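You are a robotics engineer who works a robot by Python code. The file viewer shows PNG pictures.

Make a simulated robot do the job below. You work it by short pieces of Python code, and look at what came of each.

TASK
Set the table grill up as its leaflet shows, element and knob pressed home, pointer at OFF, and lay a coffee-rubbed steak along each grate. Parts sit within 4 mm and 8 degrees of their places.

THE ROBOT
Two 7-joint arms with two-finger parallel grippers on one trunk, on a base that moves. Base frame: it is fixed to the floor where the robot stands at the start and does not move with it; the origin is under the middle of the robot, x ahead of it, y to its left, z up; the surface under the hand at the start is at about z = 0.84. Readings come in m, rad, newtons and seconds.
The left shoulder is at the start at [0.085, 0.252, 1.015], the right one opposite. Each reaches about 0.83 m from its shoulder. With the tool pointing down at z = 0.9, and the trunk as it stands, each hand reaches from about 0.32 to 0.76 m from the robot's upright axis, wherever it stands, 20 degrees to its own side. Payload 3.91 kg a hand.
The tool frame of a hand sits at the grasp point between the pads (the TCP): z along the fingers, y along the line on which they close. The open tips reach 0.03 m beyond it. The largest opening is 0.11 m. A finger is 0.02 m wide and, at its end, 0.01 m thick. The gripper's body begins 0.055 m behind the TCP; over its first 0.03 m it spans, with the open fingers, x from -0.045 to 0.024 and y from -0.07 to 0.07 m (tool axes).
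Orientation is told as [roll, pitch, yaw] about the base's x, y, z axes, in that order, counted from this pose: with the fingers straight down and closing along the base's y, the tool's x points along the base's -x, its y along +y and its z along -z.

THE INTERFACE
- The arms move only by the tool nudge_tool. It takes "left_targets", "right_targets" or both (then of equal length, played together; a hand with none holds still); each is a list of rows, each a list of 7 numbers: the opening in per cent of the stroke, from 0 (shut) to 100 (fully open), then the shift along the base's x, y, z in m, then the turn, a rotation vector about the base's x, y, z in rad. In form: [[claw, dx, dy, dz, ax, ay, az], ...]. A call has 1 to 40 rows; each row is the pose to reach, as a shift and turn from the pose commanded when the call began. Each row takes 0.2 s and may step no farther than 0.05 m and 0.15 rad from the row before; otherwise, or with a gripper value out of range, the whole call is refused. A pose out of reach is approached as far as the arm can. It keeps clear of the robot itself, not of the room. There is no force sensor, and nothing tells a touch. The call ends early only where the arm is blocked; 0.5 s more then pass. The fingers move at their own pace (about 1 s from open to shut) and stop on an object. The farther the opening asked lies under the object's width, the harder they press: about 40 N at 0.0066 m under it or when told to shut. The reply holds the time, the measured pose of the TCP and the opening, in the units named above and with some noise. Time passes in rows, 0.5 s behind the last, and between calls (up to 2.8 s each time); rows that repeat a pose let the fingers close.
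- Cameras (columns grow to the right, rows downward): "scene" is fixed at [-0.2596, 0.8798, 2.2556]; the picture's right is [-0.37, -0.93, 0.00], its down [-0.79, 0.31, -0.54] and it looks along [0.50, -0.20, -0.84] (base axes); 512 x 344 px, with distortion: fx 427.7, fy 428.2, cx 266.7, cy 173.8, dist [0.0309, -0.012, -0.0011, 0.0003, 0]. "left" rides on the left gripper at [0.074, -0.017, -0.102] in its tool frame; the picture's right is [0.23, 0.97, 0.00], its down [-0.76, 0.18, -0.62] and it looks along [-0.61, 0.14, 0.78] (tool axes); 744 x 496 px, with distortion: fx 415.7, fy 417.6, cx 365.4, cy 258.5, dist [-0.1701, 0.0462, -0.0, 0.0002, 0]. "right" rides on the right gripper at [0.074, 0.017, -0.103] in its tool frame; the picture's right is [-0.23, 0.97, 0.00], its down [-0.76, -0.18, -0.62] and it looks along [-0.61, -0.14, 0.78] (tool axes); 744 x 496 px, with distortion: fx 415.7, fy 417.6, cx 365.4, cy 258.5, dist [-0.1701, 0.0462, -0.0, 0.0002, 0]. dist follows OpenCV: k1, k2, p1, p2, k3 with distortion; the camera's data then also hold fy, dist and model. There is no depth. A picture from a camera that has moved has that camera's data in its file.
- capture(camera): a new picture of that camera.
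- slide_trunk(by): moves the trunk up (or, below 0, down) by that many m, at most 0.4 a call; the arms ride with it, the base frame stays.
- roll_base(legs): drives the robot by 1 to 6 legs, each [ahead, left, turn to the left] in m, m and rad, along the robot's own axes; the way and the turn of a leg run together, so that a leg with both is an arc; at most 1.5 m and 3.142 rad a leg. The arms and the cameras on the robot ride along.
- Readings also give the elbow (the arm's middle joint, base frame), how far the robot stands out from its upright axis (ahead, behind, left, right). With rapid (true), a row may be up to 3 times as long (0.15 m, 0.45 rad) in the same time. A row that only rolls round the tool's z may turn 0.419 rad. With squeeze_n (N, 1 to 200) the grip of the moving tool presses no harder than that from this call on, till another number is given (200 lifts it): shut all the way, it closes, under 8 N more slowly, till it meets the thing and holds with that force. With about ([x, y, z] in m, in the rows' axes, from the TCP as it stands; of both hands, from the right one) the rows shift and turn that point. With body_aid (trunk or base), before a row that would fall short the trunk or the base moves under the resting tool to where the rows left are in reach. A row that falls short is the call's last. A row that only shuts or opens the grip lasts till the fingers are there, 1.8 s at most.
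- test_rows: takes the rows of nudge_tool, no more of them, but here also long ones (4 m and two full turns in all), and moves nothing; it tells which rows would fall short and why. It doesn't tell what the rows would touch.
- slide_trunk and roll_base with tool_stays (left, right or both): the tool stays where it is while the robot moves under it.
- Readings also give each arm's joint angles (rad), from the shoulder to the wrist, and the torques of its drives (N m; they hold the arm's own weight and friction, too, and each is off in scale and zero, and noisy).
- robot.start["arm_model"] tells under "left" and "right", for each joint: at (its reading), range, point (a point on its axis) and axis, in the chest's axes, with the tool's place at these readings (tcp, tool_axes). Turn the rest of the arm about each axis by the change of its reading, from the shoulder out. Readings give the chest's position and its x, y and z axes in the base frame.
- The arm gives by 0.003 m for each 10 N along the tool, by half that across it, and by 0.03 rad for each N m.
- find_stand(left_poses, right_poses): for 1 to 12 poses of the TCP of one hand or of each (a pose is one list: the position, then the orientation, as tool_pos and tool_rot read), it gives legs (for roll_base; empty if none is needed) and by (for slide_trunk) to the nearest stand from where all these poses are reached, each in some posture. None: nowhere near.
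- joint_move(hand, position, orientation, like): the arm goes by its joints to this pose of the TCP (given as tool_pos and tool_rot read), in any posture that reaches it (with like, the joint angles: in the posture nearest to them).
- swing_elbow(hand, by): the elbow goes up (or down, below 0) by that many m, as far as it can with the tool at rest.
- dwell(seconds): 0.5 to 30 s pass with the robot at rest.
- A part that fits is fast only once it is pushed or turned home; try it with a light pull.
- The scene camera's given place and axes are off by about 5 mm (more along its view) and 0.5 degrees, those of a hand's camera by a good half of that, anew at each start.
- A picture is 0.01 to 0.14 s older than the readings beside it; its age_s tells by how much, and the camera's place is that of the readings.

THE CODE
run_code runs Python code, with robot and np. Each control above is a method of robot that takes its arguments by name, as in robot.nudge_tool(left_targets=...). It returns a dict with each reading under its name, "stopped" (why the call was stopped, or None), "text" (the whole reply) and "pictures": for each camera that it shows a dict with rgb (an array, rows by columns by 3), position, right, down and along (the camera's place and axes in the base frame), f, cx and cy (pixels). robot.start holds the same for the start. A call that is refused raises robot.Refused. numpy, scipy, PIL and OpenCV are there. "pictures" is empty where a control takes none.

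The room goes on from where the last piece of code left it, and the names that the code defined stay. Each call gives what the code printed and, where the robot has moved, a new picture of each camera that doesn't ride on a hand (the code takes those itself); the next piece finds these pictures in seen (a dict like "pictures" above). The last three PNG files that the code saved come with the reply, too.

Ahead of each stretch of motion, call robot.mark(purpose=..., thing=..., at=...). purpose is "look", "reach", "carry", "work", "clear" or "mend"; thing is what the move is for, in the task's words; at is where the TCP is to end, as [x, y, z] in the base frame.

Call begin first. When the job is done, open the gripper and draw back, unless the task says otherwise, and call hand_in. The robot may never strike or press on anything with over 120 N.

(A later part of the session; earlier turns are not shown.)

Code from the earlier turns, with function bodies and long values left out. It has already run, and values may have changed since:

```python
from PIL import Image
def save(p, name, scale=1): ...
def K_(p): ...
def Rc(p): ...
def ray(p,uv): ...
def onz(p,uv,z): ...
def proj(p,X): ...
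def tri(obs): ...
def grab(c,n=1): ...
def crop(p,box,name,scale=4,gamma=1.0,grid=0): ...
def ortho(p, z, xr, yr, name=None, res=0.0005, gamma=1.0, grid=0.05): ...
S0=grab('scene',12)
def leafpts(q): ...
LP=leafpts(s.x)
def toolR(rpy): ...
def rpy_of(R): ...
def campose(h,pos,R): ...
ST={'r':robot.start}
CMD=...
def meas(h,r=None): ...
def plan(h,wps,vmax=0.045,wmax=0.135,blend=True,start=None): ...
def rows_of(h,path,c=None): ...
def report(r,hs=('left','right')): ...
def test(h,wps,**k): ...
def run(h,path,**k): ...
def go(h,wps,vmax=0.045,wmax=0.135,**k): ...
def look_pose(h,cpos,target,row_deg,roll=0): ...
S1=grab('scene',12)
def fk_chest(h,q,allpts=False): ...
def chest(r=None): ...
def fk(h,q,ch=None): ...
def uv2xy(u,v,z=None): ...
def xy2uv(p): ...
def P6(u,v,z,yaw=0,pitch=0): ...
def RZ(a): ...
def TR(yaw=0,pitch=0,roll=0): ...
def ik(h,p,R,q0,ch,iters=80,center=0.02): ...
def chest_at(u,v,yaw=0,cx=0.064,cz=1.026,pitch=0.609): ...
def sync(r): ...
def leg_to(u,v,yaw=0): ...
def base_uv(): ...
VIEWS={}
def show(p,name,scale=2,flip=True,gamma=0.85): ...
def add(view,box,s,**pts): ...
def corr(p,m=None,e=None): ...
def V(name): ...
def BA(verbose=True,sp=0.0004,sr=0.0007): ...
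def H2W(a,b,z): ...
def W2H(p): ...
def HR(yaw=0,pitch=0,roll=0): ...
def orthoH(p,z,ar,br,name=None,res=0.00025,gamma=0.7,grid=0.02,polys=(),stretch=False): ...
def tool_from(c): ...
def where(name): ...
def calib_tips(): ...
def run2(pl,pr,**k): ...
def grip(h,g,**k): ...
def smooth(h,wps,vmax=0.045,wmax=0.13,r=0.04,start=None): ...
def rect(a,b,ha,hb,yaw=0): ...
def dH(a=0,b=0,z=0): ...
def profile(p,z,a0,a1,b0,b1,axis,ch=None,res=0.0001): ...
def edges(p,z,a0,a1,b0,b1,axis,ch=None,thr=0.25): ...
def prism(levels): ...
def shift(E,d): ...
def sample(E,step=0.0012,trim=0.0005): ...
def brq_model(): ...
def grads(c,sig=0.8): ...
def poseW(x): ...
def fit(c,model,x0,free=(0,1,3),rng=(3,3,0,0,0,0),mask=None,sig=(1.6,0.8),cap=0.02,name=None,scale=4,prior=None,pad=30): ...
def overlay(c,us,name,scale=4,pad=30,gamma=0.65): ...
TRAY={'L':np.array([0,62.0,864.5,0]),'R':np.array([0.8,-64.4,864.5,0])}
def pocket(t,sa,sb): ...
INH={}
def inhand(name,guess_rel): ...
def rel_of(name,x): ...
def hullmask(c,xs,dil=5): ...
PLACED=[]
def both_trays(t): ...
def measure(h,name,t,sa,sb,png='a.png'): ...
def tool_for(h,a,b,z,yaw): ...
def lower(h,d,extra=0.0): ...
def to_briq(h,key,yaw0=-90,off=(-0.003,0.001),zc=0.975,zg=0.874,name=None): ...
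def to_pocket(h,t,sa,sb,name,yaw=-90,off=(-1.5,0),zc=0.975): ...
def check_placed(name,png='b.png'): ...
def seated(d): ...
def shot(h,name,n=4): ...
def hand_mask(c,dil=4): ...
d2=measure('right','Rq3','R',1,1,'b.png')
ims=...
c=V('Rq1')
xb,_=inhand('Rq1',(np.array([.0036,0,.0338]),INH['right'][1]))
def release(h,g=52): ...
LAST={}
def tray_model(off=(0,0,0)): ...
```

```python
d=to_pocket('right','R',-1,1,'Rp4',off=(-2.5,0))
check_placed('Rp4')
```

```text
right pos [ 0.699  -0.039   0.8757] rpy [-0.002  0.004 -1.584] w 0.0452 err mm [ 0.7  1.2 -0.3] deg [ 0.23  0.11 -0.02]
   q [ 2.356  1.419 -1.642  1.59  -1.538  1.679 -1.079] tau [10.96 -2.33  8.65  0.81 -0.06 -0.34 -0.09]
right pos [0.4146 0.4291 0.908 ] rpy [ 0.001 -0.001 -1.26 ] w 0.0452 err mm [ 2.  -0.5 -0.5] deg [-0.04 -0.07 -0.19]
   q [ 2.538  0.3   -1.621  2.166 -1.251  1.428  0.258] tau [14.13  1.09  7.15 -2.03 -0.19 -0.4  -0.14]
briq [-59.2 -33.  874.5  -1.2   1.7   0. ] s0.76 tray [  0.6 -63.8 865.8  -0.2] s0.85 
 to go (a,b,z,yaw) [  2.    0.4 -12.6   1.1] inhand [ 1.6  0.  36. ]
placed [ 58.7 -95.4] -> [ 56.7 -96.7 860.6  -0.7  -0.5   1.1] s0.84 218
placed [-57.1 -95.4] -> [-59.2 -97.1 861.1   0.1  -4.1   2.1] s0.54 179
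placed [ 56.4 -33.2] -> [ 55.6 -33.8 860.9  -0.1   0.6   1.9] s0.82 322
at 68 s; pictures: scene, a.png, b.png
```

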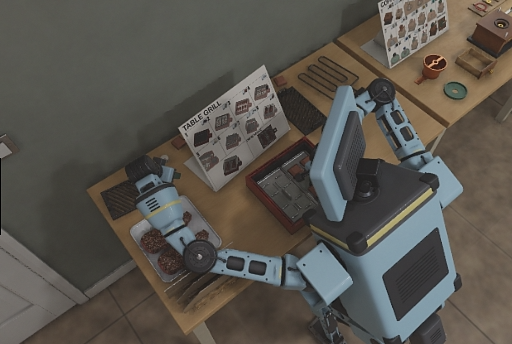

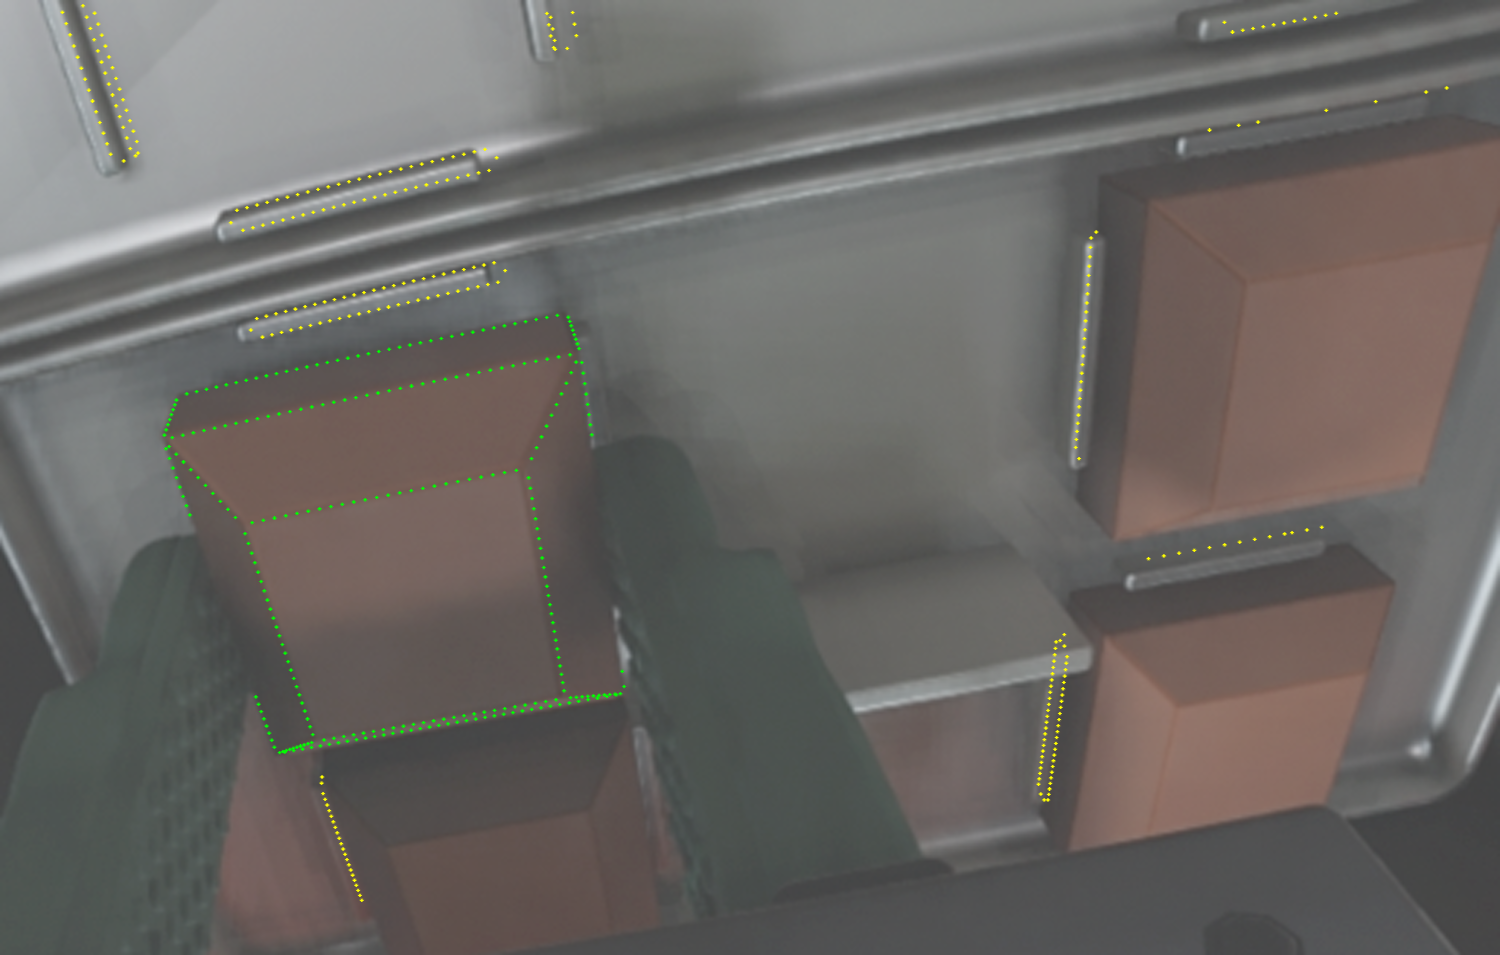

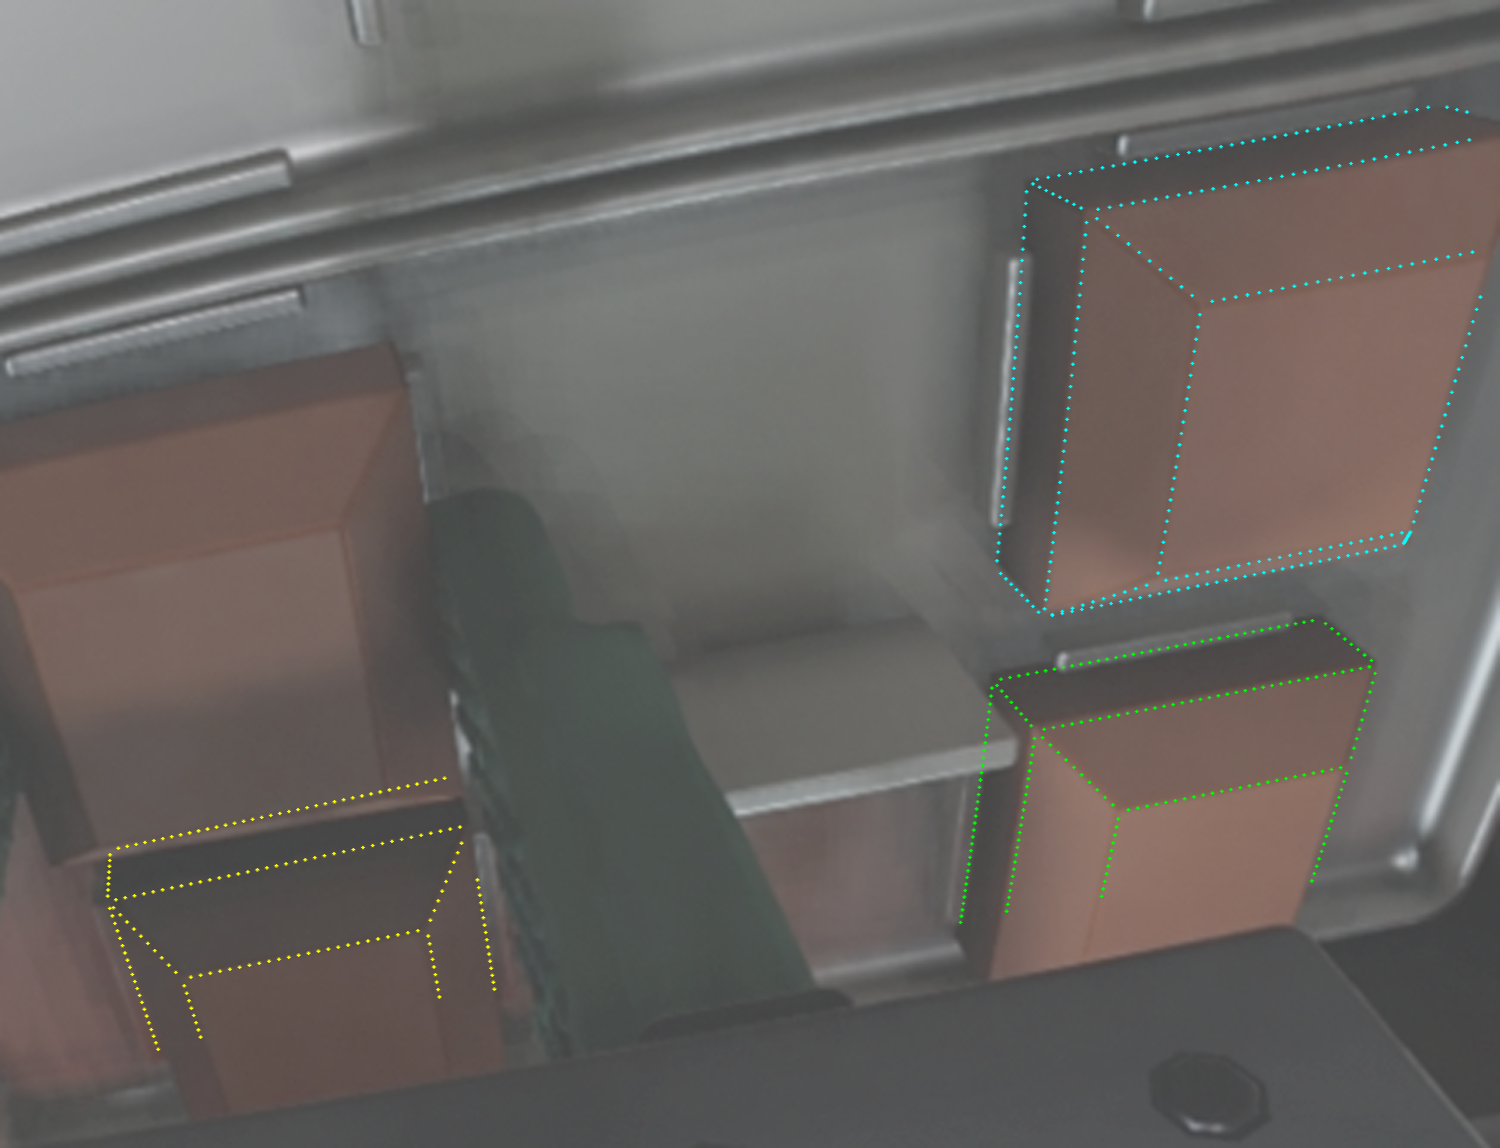

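```python
def pocket_view(name,h,t,sa,sb,z=0.864,png='a.png'):
    c=V(name); xb,_=inhand(name,INH[h]); pk=pocket(t,sa,sb)/1000; T=TRAY[t][:2]/1000
    polys=[rect(xb[0]/1000,xb[1]/1000,.023,.023,xb[3])]
    orthoH(c,z,(-0.10,0.10),(pk[1]-0.075,pk[1]+0.075),png,res=0.00015,grid=0.01,polys=polys); return xb
print(pocket_view('Rp4','right','R',-1,1))
```

```text
[-59.0142 -32.7665 874.8633  -1.3092   1.9903   0.0668]
at 68 s; pictures: a.png
```

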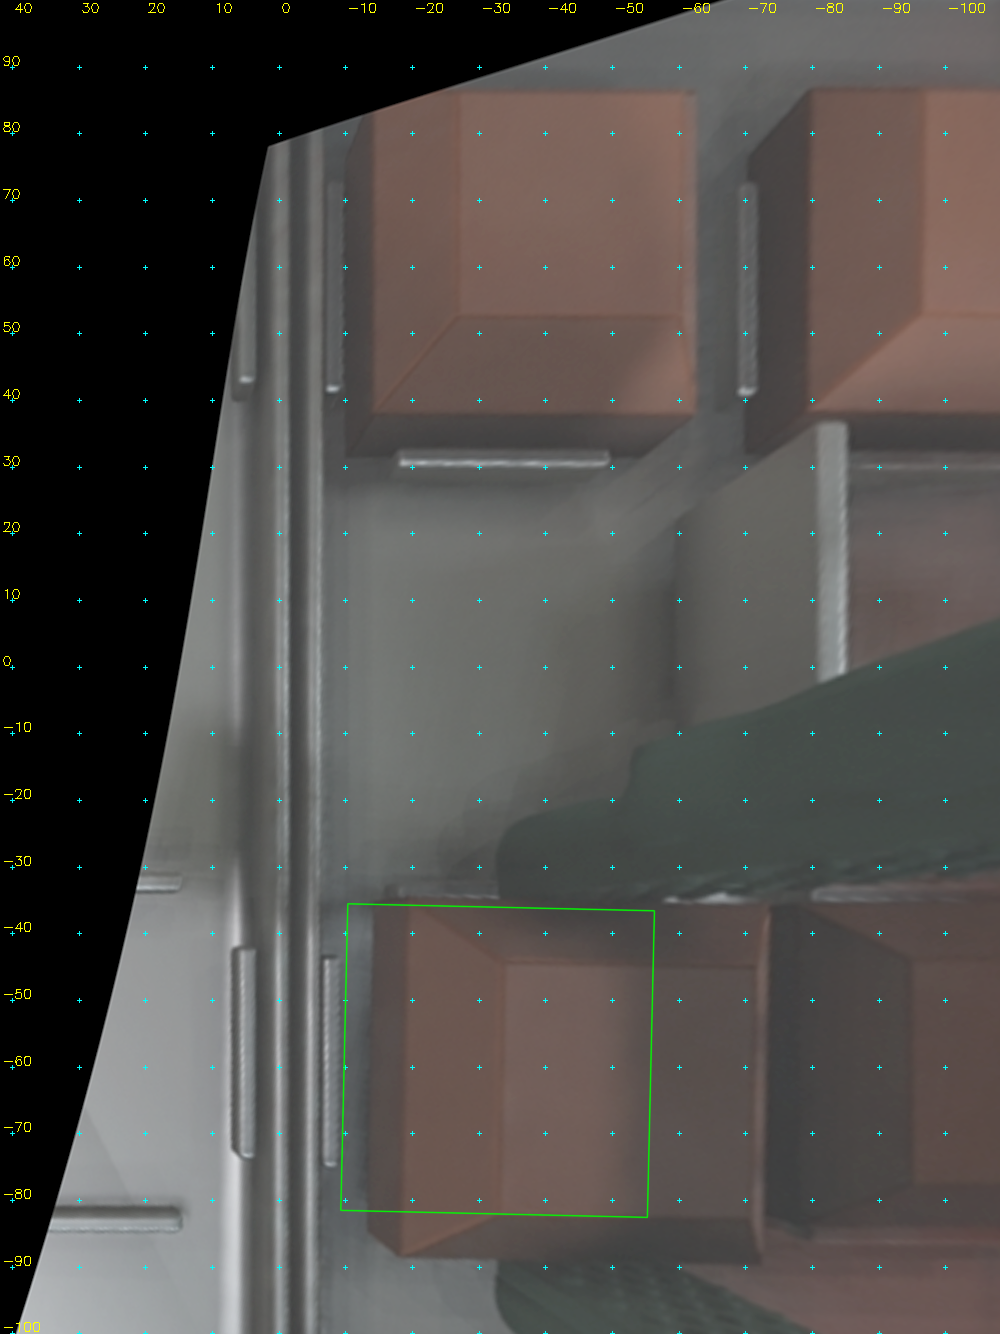

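```python
r=lower('right',np.array([-0.1,-0.3,-14.3,1.0]),0.2)
shot('right','Rq4',4); where('Rq4'); print(pocket_view('Rq4','right','R',-1,1))
```

```text
right pos [0.4155 0.4281 0.8933] rpy [ 0.     0.002 -1.237] w 0.0452 err mm [ 2.9 -1.2 -0.7] deg [0.11 0.04 0.13]
   q [ 2.545  0.297 -1.653  2.176 -1.269  1.398  0.243] tau [13.55  1.9   6.72 -0.77  0.01 -0.27 -0.12]
Rq4 tool(cam) H [-59.1 -35.  896.3] rpy [  0.08   0.06 -88.81] minus reading [0.5 0.6 3. ] minus cmd [ 2.9 -1.4  2.4]
[-59.1276 -33.398  860.509    0.0874   1.698    0.342 ]
at 69 s; pictures: scene, a.png
```

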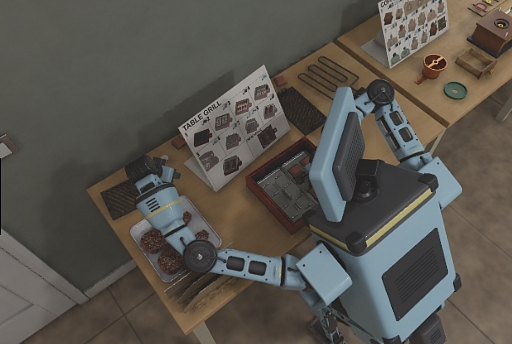

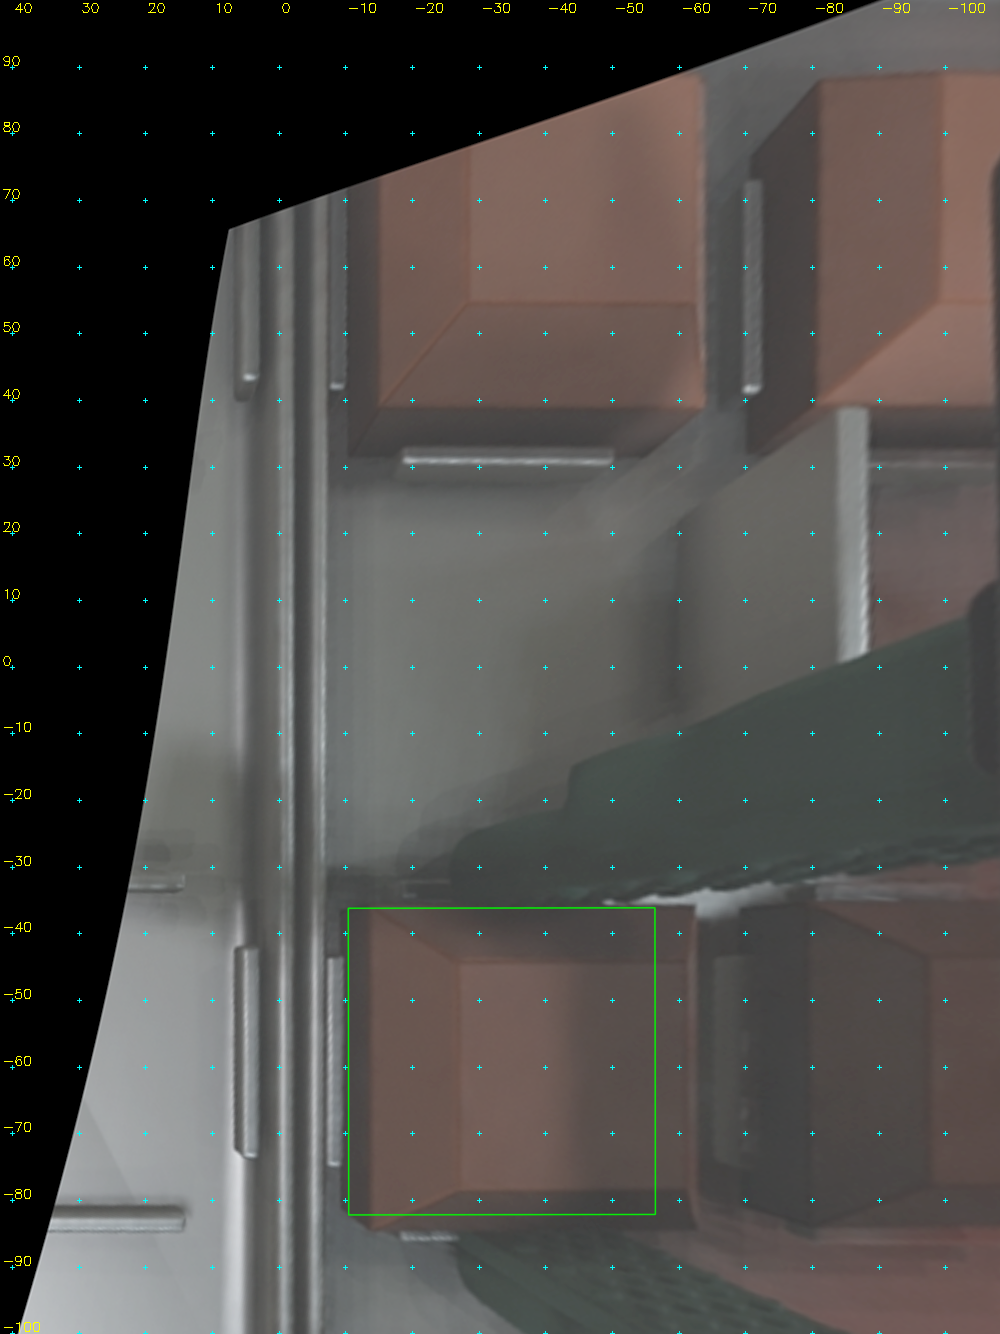

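```python
S1['hand']='scene'; S0['hand']='scene'; VIEWS['S0']=S0; VIEWS['S1']=S1
orthoH(V('L6'),0.8517,(0.15,0.56),(-0.15,0.62),'a.png',res=0.0005,grid=0.05)
orthoH(V('LA'),0.8517,(0.10,0.56),(-0.60,0.0),'b.png',res=0.0005,grid=0.05)
orthoH(V('S1'),0.8517,(-0.2,0.56),(-0.8,0.72),'c.png',res=0.0009,grid=0.1)
print([np.round(W2H(p),3) for p in LP])
print(W2H(np.r_[ST['r']['robot x, y, heading'][:2],0]))
```

```text
[array([0.186, 0.235, 0.85 ]), array([ 0.234, -0.184,  0.85 ]), array([ 0.385, -0.166,  1.106]), array([0.336, 0.252, 1.106])]
[-0.3998 -0.0142  0.    ]
at 69 s; pictures: a.png, b.png, c.png
```

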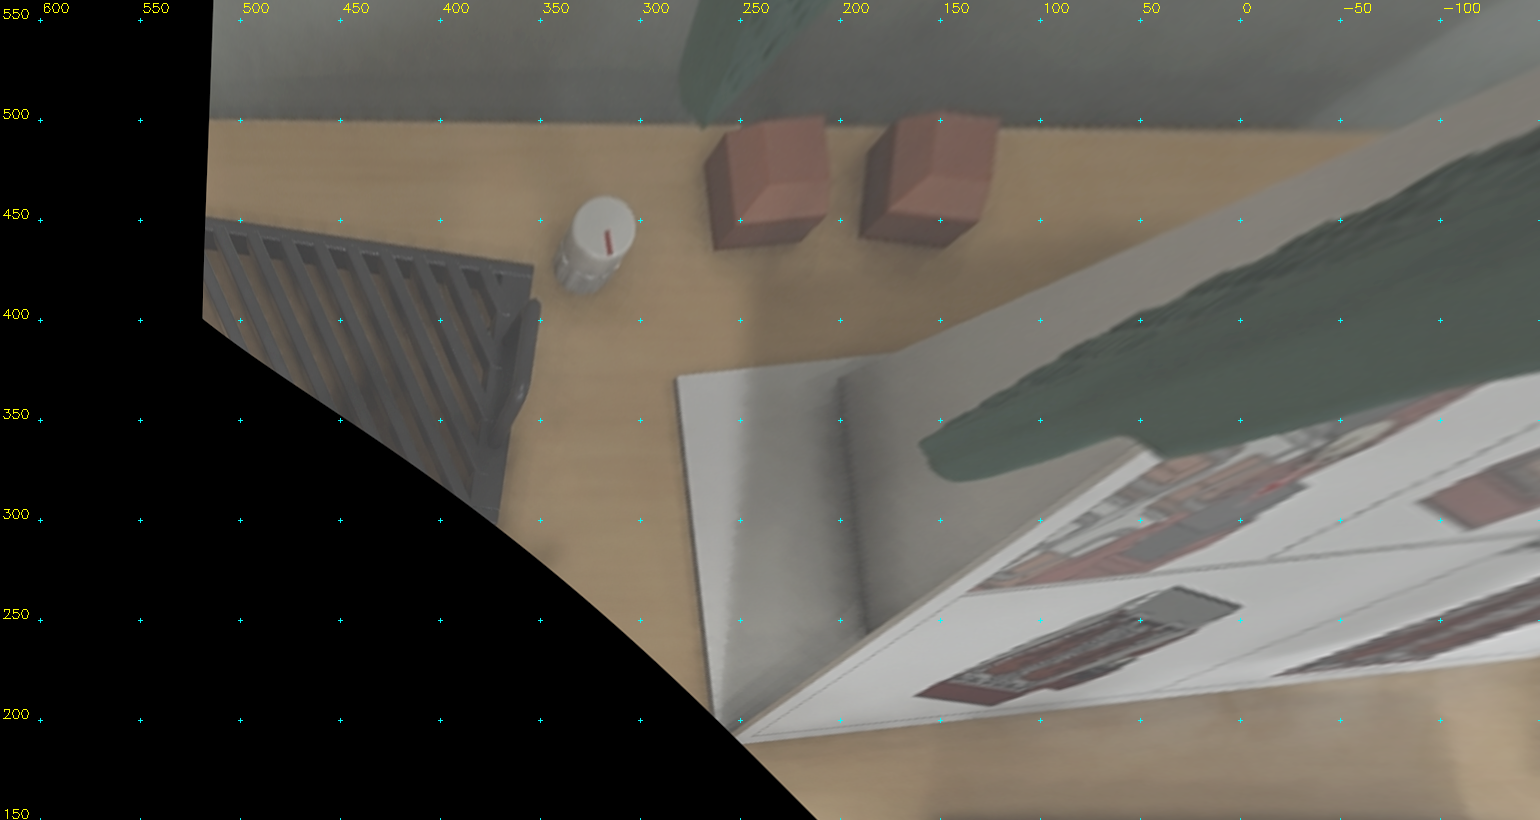

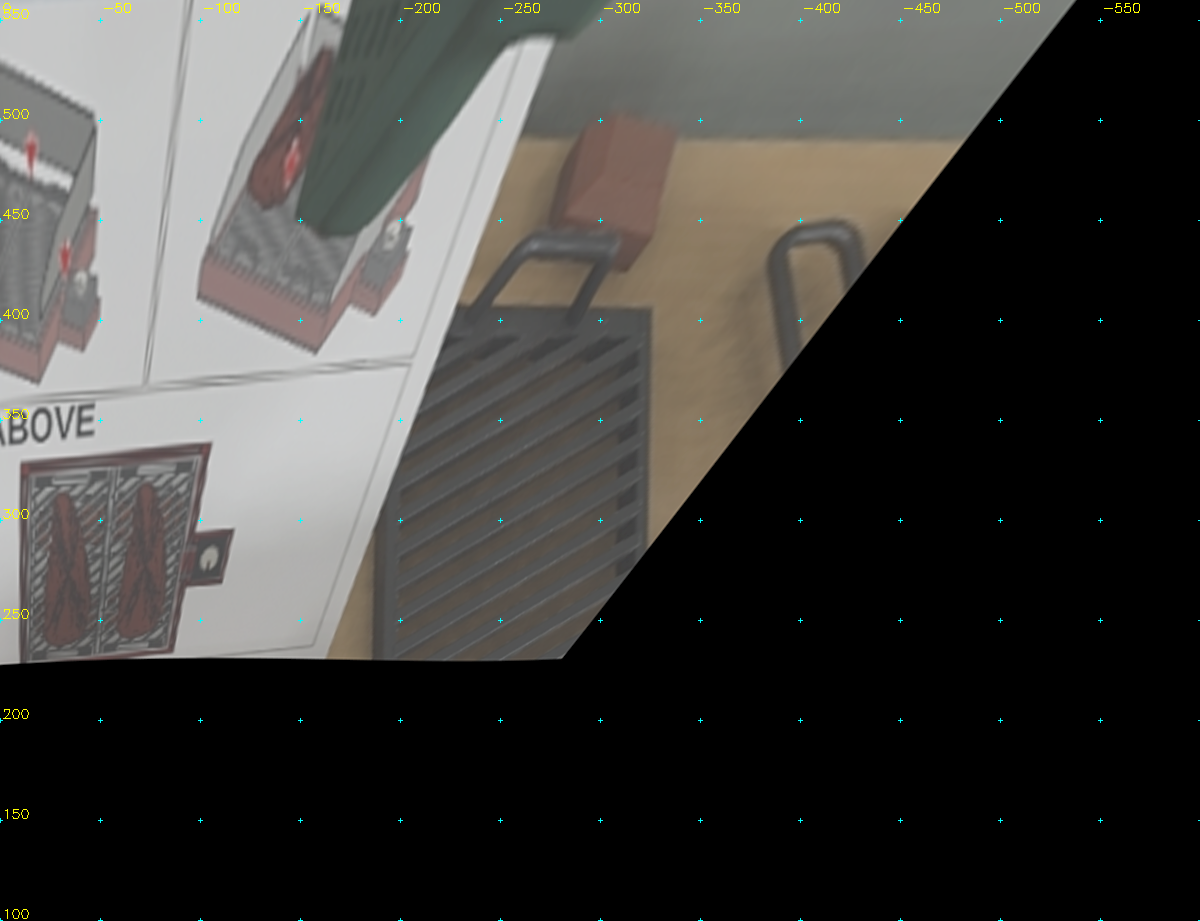

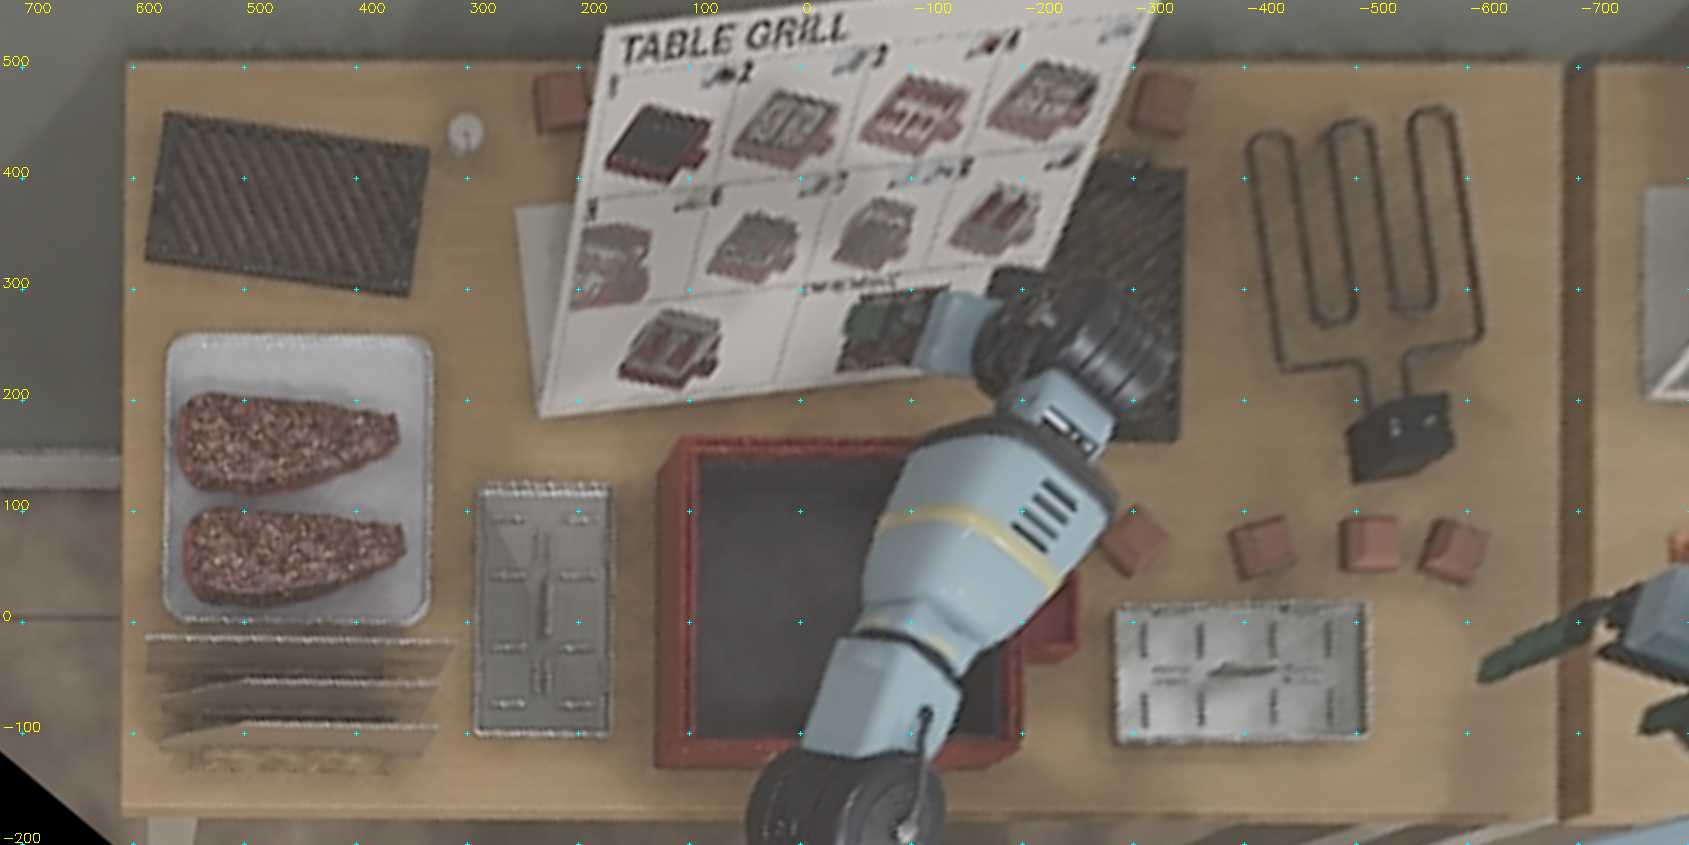

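```python
S2=shot('scene','S2',10)
crop(S2,(270,70,512,344),'a.png',5,0.7,grid=20)
crop(S0,(340,130,512,344),'b.png',6,0.7,grid=20)
crop(S2,(0,130,230,344),'c.png',6,0.7,grid=20)
```

```text
at 69 s; pictures: a.png, b.png, c.png
```

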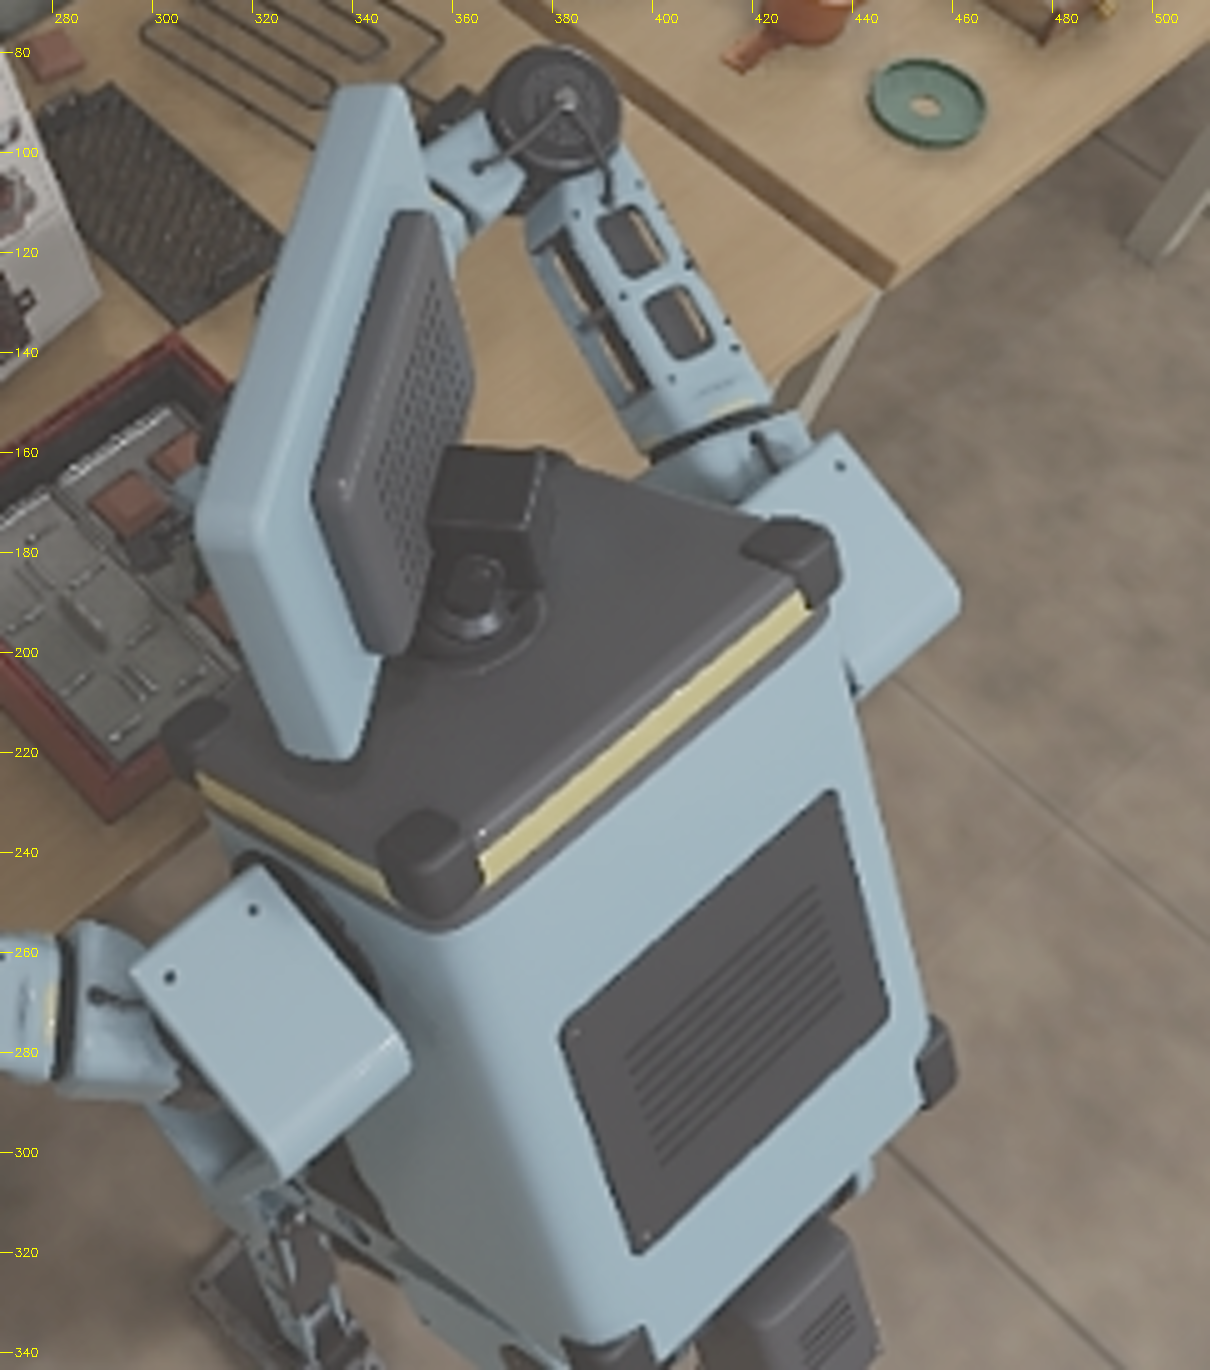

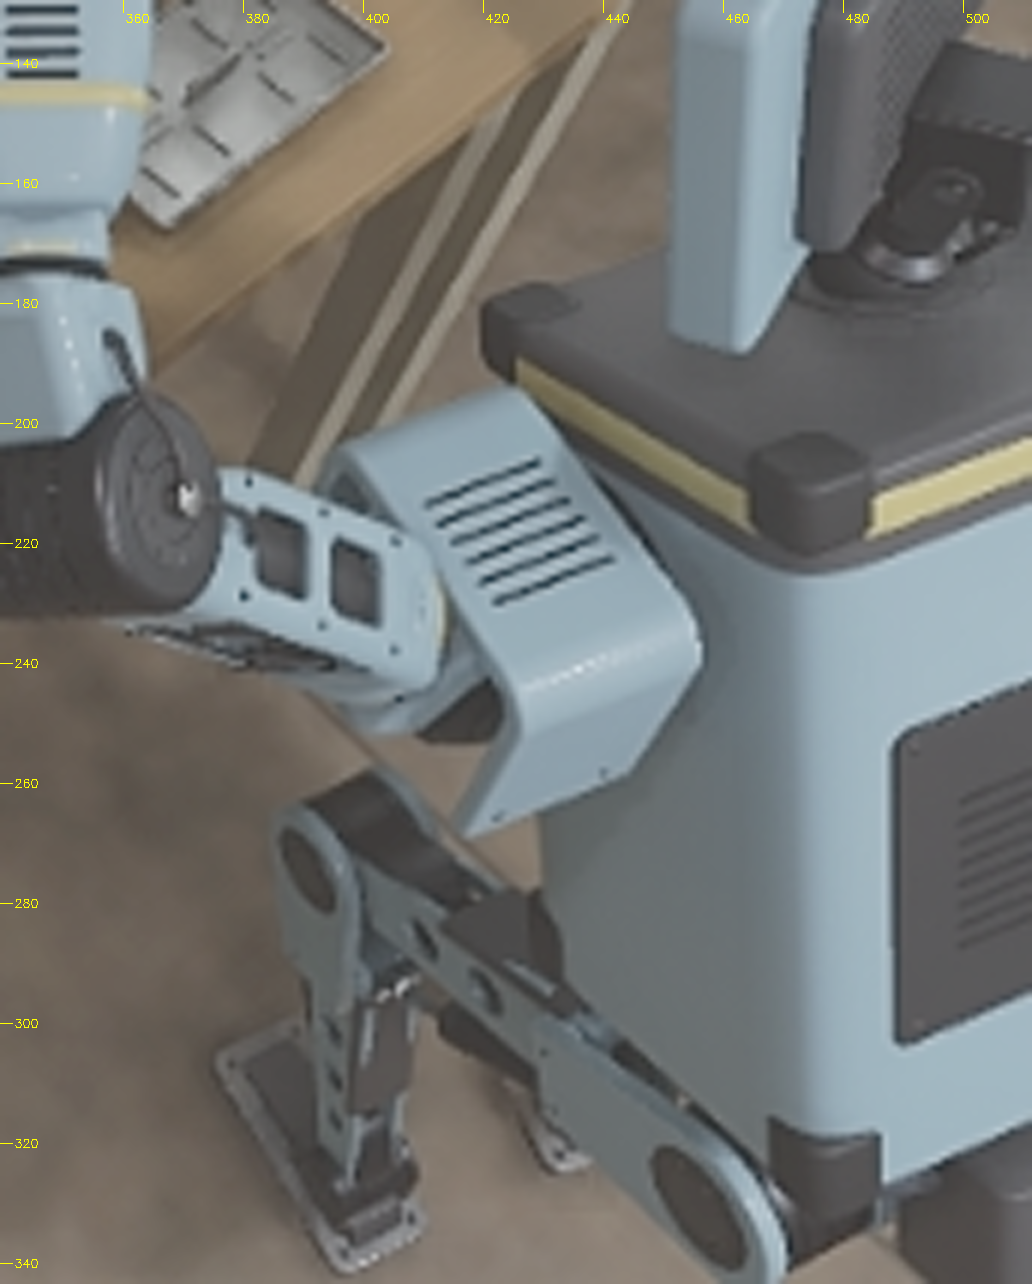

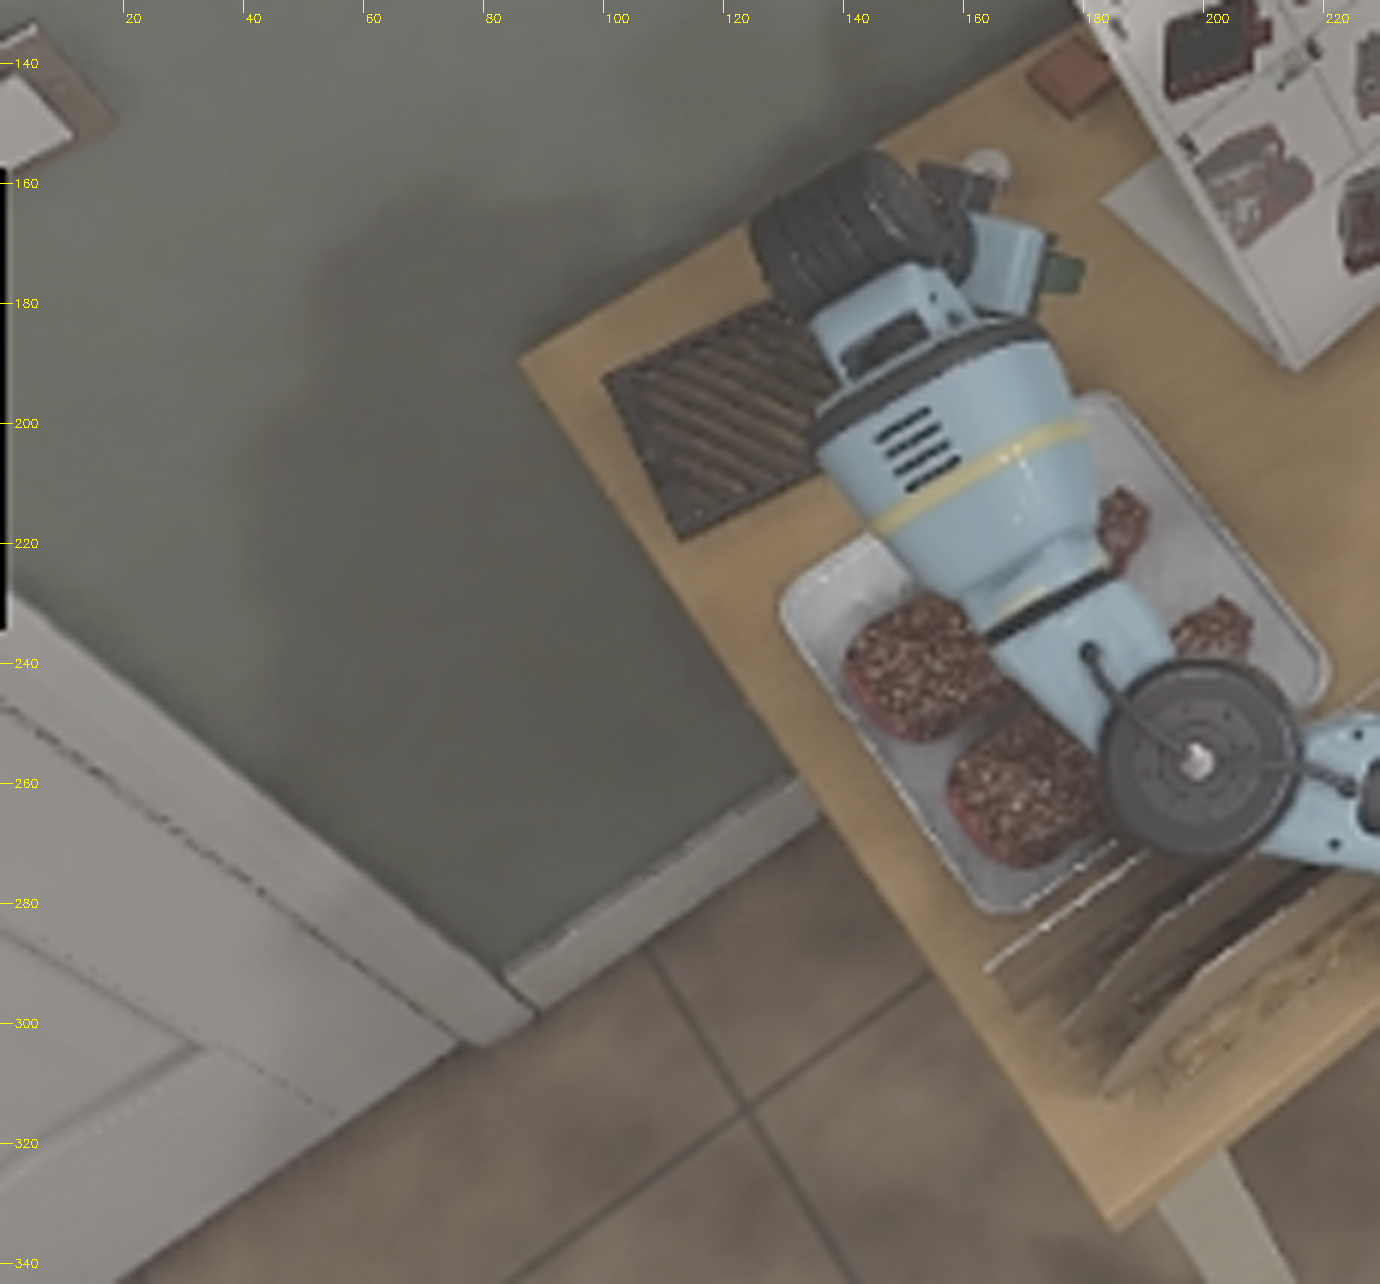

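```python
print('wall foot',[np.round(W2H(p),3) for p in onz(S2,[(545/6,130+1012/6),(825/6,130+822/6),(120/6,130+1280/6)],0.0)])
def inchest(p,ch):
    c,C=ch; q=dict(p); q['position']=C.T@(p['position']-c); q['right'],q['down'],q['along']=Rc(p)@C; return q
A0=inchest(S0,(np.array(robot.start['chest position']),np.array(robot.start['chest axes']).T)); A2=inchest(S2,chest())
def mirror(q):
    m=dict(q); F=np.diag([1,-1,1.]); m['position']=F@q['position']; m['right'],m['down'],m['along']=Rc(q)@F; return m
def trim(obs):
    A=np.zeros((3,3));b=np.zeros(3)
    for p,uv,mi in obs:
        d=ray(p,uv)[0];o=np.array(p['position'])
        if mi: d=d*[1,-1,1]; o=o*[1,-1,1]
        M=np.eye(3)-np.outer(d,d);A+=M;b+=M@o
    return np.linalg.solve(A,b)
a2=lambda X,Y:(270+X/5,70+Y/5); a0=lambda X,Y:(340+X/6,130+Y/6)
print('top back-left',trim([(A2,a2(432,870),0),(A0,a0(812,482),0),(A2,a2(828,545),1)]))
print('top front-left',trim([(A2,a2(172,728),0),(A0,a0(490,312),0)]))
print('bottom back-left',trim([(A2,a2(610,1355),0),(A0,a0(828,1150),0),(A2,a2(940,1030),1)]))
print('bottom front-left',trim([(A0,a0(535,900),0),(A2,a2(365,1200),0)]))
print('head top left',trim([(A2,a2(205,530),0),(A2,a2(345,95),1)]))
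for nm,uv in dict(knee=a0(305,870),hip=a0(700,1205),bfl=a0(535,900)).items():
    d=ray(S0,uv)[0]; o=S0['position']; print(nm,[np.round(o+d*(y-o[1])/d[1],3) for y in (0.15,0.18)])
print('toe',onz(S0,[a0(220,1060),a0(345,1272)],0))
print('table legs',W2H(onz(V('R0'),(625/2,62/2),0)),W2H(onz(V('R0'),(550/2,115/2),0)))
```

```text
wall foot [array([0.53 , 0.895, 0.   ]), array([0.525, 0.619, 0.   ]), array([0.553, 1.264, 0.   ])]
top back-left [-0.1467  0.1579  0.1379]
top front-left [0.1074 0.1437 0.1205]
bottom back-left [-0.1477  0.1587 -0.2536]
bottom front-left [ 0.0355  0.1859 -0.218 ]
head top left [0.0429 0.1161 0.3578]
knee [array([0.122, 0.15 , 0.452]), array([0.107, 0.18 , 0.526])]
hip [array([-0.187,  0.15 ,  0.718]), array([-0.19 ,  0.18 ,  0.781])]
bfl [array([-0.006,  0.15 ,  0.744]), array([-0.016,  0.18 ,  0.806])]
toe [[ 0.0979  0.1227  0.    ]
 [-0.0917  0.1132  0.    ]]
table legs [-0.1398 -0.6019  0.    ] [-0.1385 -0.7367  0.    ]
at 69 s; pictures: none, as the robot has not moved
```

```python
ch=chest(); q0=np.array(ST['r']['right_joint angles'])
def follow(h,path,ch=None,q=None,every=2,verbose=True):
    ch=ch or chest(); q=np.array(ST['r'][h+'_joint angles']) if q is None else q; out=[]
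    for i,(p,R,g) in enumerate(path):
        q,err,m,pts=ik(h,p,R,q,ch,iters=25); out.append((q,err,m,pts))
        if verbose and (i%every==0 or i==len(path)-1): print(np.round(W2H(p),3),np.round(q,2),'e%.3f m%.2f'%(err,m),'elbow',np.round(W2H(pts[3]),2))
    return out
p0=CMD['right']['p']; pv=H2W(0.30,-0.31,1.02); Rv=HR(35,-30)
pr=smooth('right',[([p0[0],p0[1],0.985],None,52,0.035),(H2W(0.08,-0.25,1.01),HR(-30,-10),56),(pv,Rv,56)])
o=follow('right',pr)
c=campose('right',pv,Rv); print(W2H(c['position']),proj(c,[H2W(0.466,b,0.85) for b in (-0.3,-0.2,-0.1,0,0.1)]))
print(robot.test_rows(right_targets=rows_of('right',pr))['text'])
```

```text
[-0.062 -0.034  0.928] [ 2.52  0.3  -1.52  2.15 -1.22  1.52  0.25] e0.000 m0.37 elbow [-0.01 -0.34  1.12]
[-0.053 -0.047  0.982] [ 2.56  0.34 -1.41  2.08 -1.12  1.64  0.14] e0.000 m0.36 elbow [-0.02 -0.35  1.14]
[-0.021 -0.096  0.992] [ 2.59  0.48 -1.44  2.07 -1.13  1.71 -0.25] e0.000 m0.30 elbow [-0.03 -0.39  1.14]
[ 0.014 -0.15   0.998] [ 2.61  0.62 -1.49  2.05 -1.18  1.75 -0.68] e0.000 m0.26 elbow [-0.06 -0.44  1.14]
[ 0.049 -0.203  1.005] [ 2.63  0.74 -1.53  2.01 -1.26  1.78 -1.11] e0.000 m0.23 elbow [-0.08 -0.47  1.13]
[ 0.088 -0.247  1.01 ] [ 2.62  0.82 -1.55  1.92 -1.35  1.78 -1.55] e0.000 m0.22 elbow [-0.09 -0.49  1.12]
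[ 0.133 -0.264  1.012] [ 2.56  0.84 -1.51  1.82 -1.47  1.72 -1.91] e0.000 m0.29 elbow [-0.09 -0.5   1.11]
[ 0.181 -0.277  1.015] [ 2.49  0.84 -1.46  1.69 -1.54  1.63 -2.27] e0.000 m0.38 elbow [-0.09 -0.49  1.09]
[ 0.228 -0.29   1.017] [ 2.43  0.81 -1.4   1.52 -1.57  1.54 -2.66] e0.000 m0.34 elbow [-0.08 -0.49  1.08]
[ 0.276 -0.303  1.019] [ 2.36  0.74 -1.33  1.28 -1.56  1.47 -2.98] e0.028 m0.02 elbow [-0.06 -0.47  1.07]
[ 0.3  -0.31  1.02] [ 2.32  0.69 -1.26  1.13 -1.56  1.47 -2.98] e0.095 m0.02 elbow [-0.05 -0.46  1.06]
[ 0.1956 -0.3624  1.0722] [[273.4409 141.2666]
 [382.5202 158.6927]
 [470.2566 174.503 ]
 [539.3345 188.0931]
 [593.7016 199.4962]]
right hand would fall short: row 19, 20 (row 19: joint 7 at its end (1 is at the shoulder); short by 0.008 m and 0.035 rad; another posture of the arm reaches the last pose; with body_aid the robot looks for a place from which the rows are in reach)
at 69 s; pictures: scene
```

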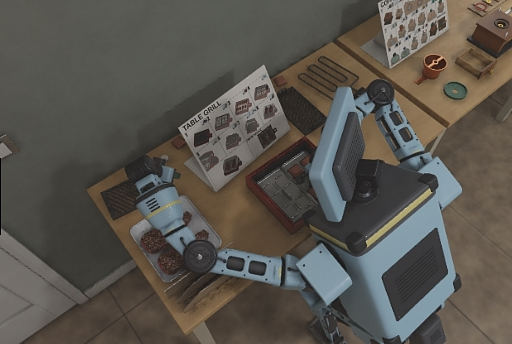

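```python
pv=H2W(0.345,-0.295,0.985); Rv=HR(12,-42)
c=campose('right',pv,Rv); print(W2H(c['position']),proj(c,[H2W(0.466,b,0.85) for b in (-0.3,-0.2,-0.1,0,0.1)]))
release('right'); PLACED.append(np.r_[pocket('R',-1,1),860,0]); p0=CMD['right']['p']
pr=smooth('right',[([p0[0],p0[1],0.985],None,52,0.035),(H2W(0.10,-0.25,1.0),HR(-35,-15),56),(pv,Rv,56)])
t=robot.test_rows(right_targets=rows_of('right',pr)); print(t['text'])
if t.get('every row is in reach'):
    robot.mark(purpose='reach',thing='briquette',at=pv.tolist())
    r=run('right',pr); c=shot('right','R8',6); show(c,'a.png',flip=True,gamma=0.7)
```

```text
[ 0.2203 -0.3041  1.012 ] [[321.4832  89.4708]
 [465.0995  74.7483]
 [591.2894  67.4024]
 [697.807   63.3931]
 [799.6502  55.3301]]
right pos [0.4153 0.428  0.8932] rpy [-0.001  0.002 -1.237] w 0.0571 err mm [ 2.7 -1.3 -1.8] deg [0.09 0.09 0.13]
   q [ 2.543  0.297 -1.651  2.176 -1.269  1.398  0.243] tau [14.97  0.93  7.58 -1.83 -0.11 -0.28 -0.15]
every row is in reach
at 70 s; pictures: scene
```

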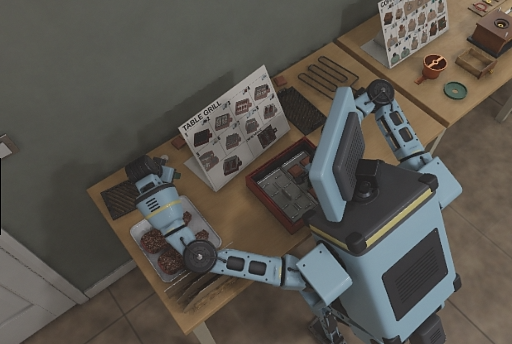

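```python
robot.mark(purpose='reach',thing='briquette',at=pv.tolist())
r=run('right',pr); c=shot('right','R8',6); show(c,'a.png',flip=True,gamma=0.7)
orthoH(V('R8'),0.8517,(0.25,0.56),(-0.62,0.1),'b.png',res=0.0005,grid=0.05)
```

```text
right pos [0.8819 0.3058 0.986 ] rpy [ 0.001 -0.735  0.525] w 0.0619 err mm [ 1.4 -0.7  1. ] deg [ 0.09 -0.08  0.12]
   q [ 2.32   0.698 -1.482  1.258 -1.785  1.089 -2.749] tau [20.65 -0.5   7.92  0.54 -0.4  -0.96 -0.12]
at 74 s; pictures: scene, a.png, b.png
```

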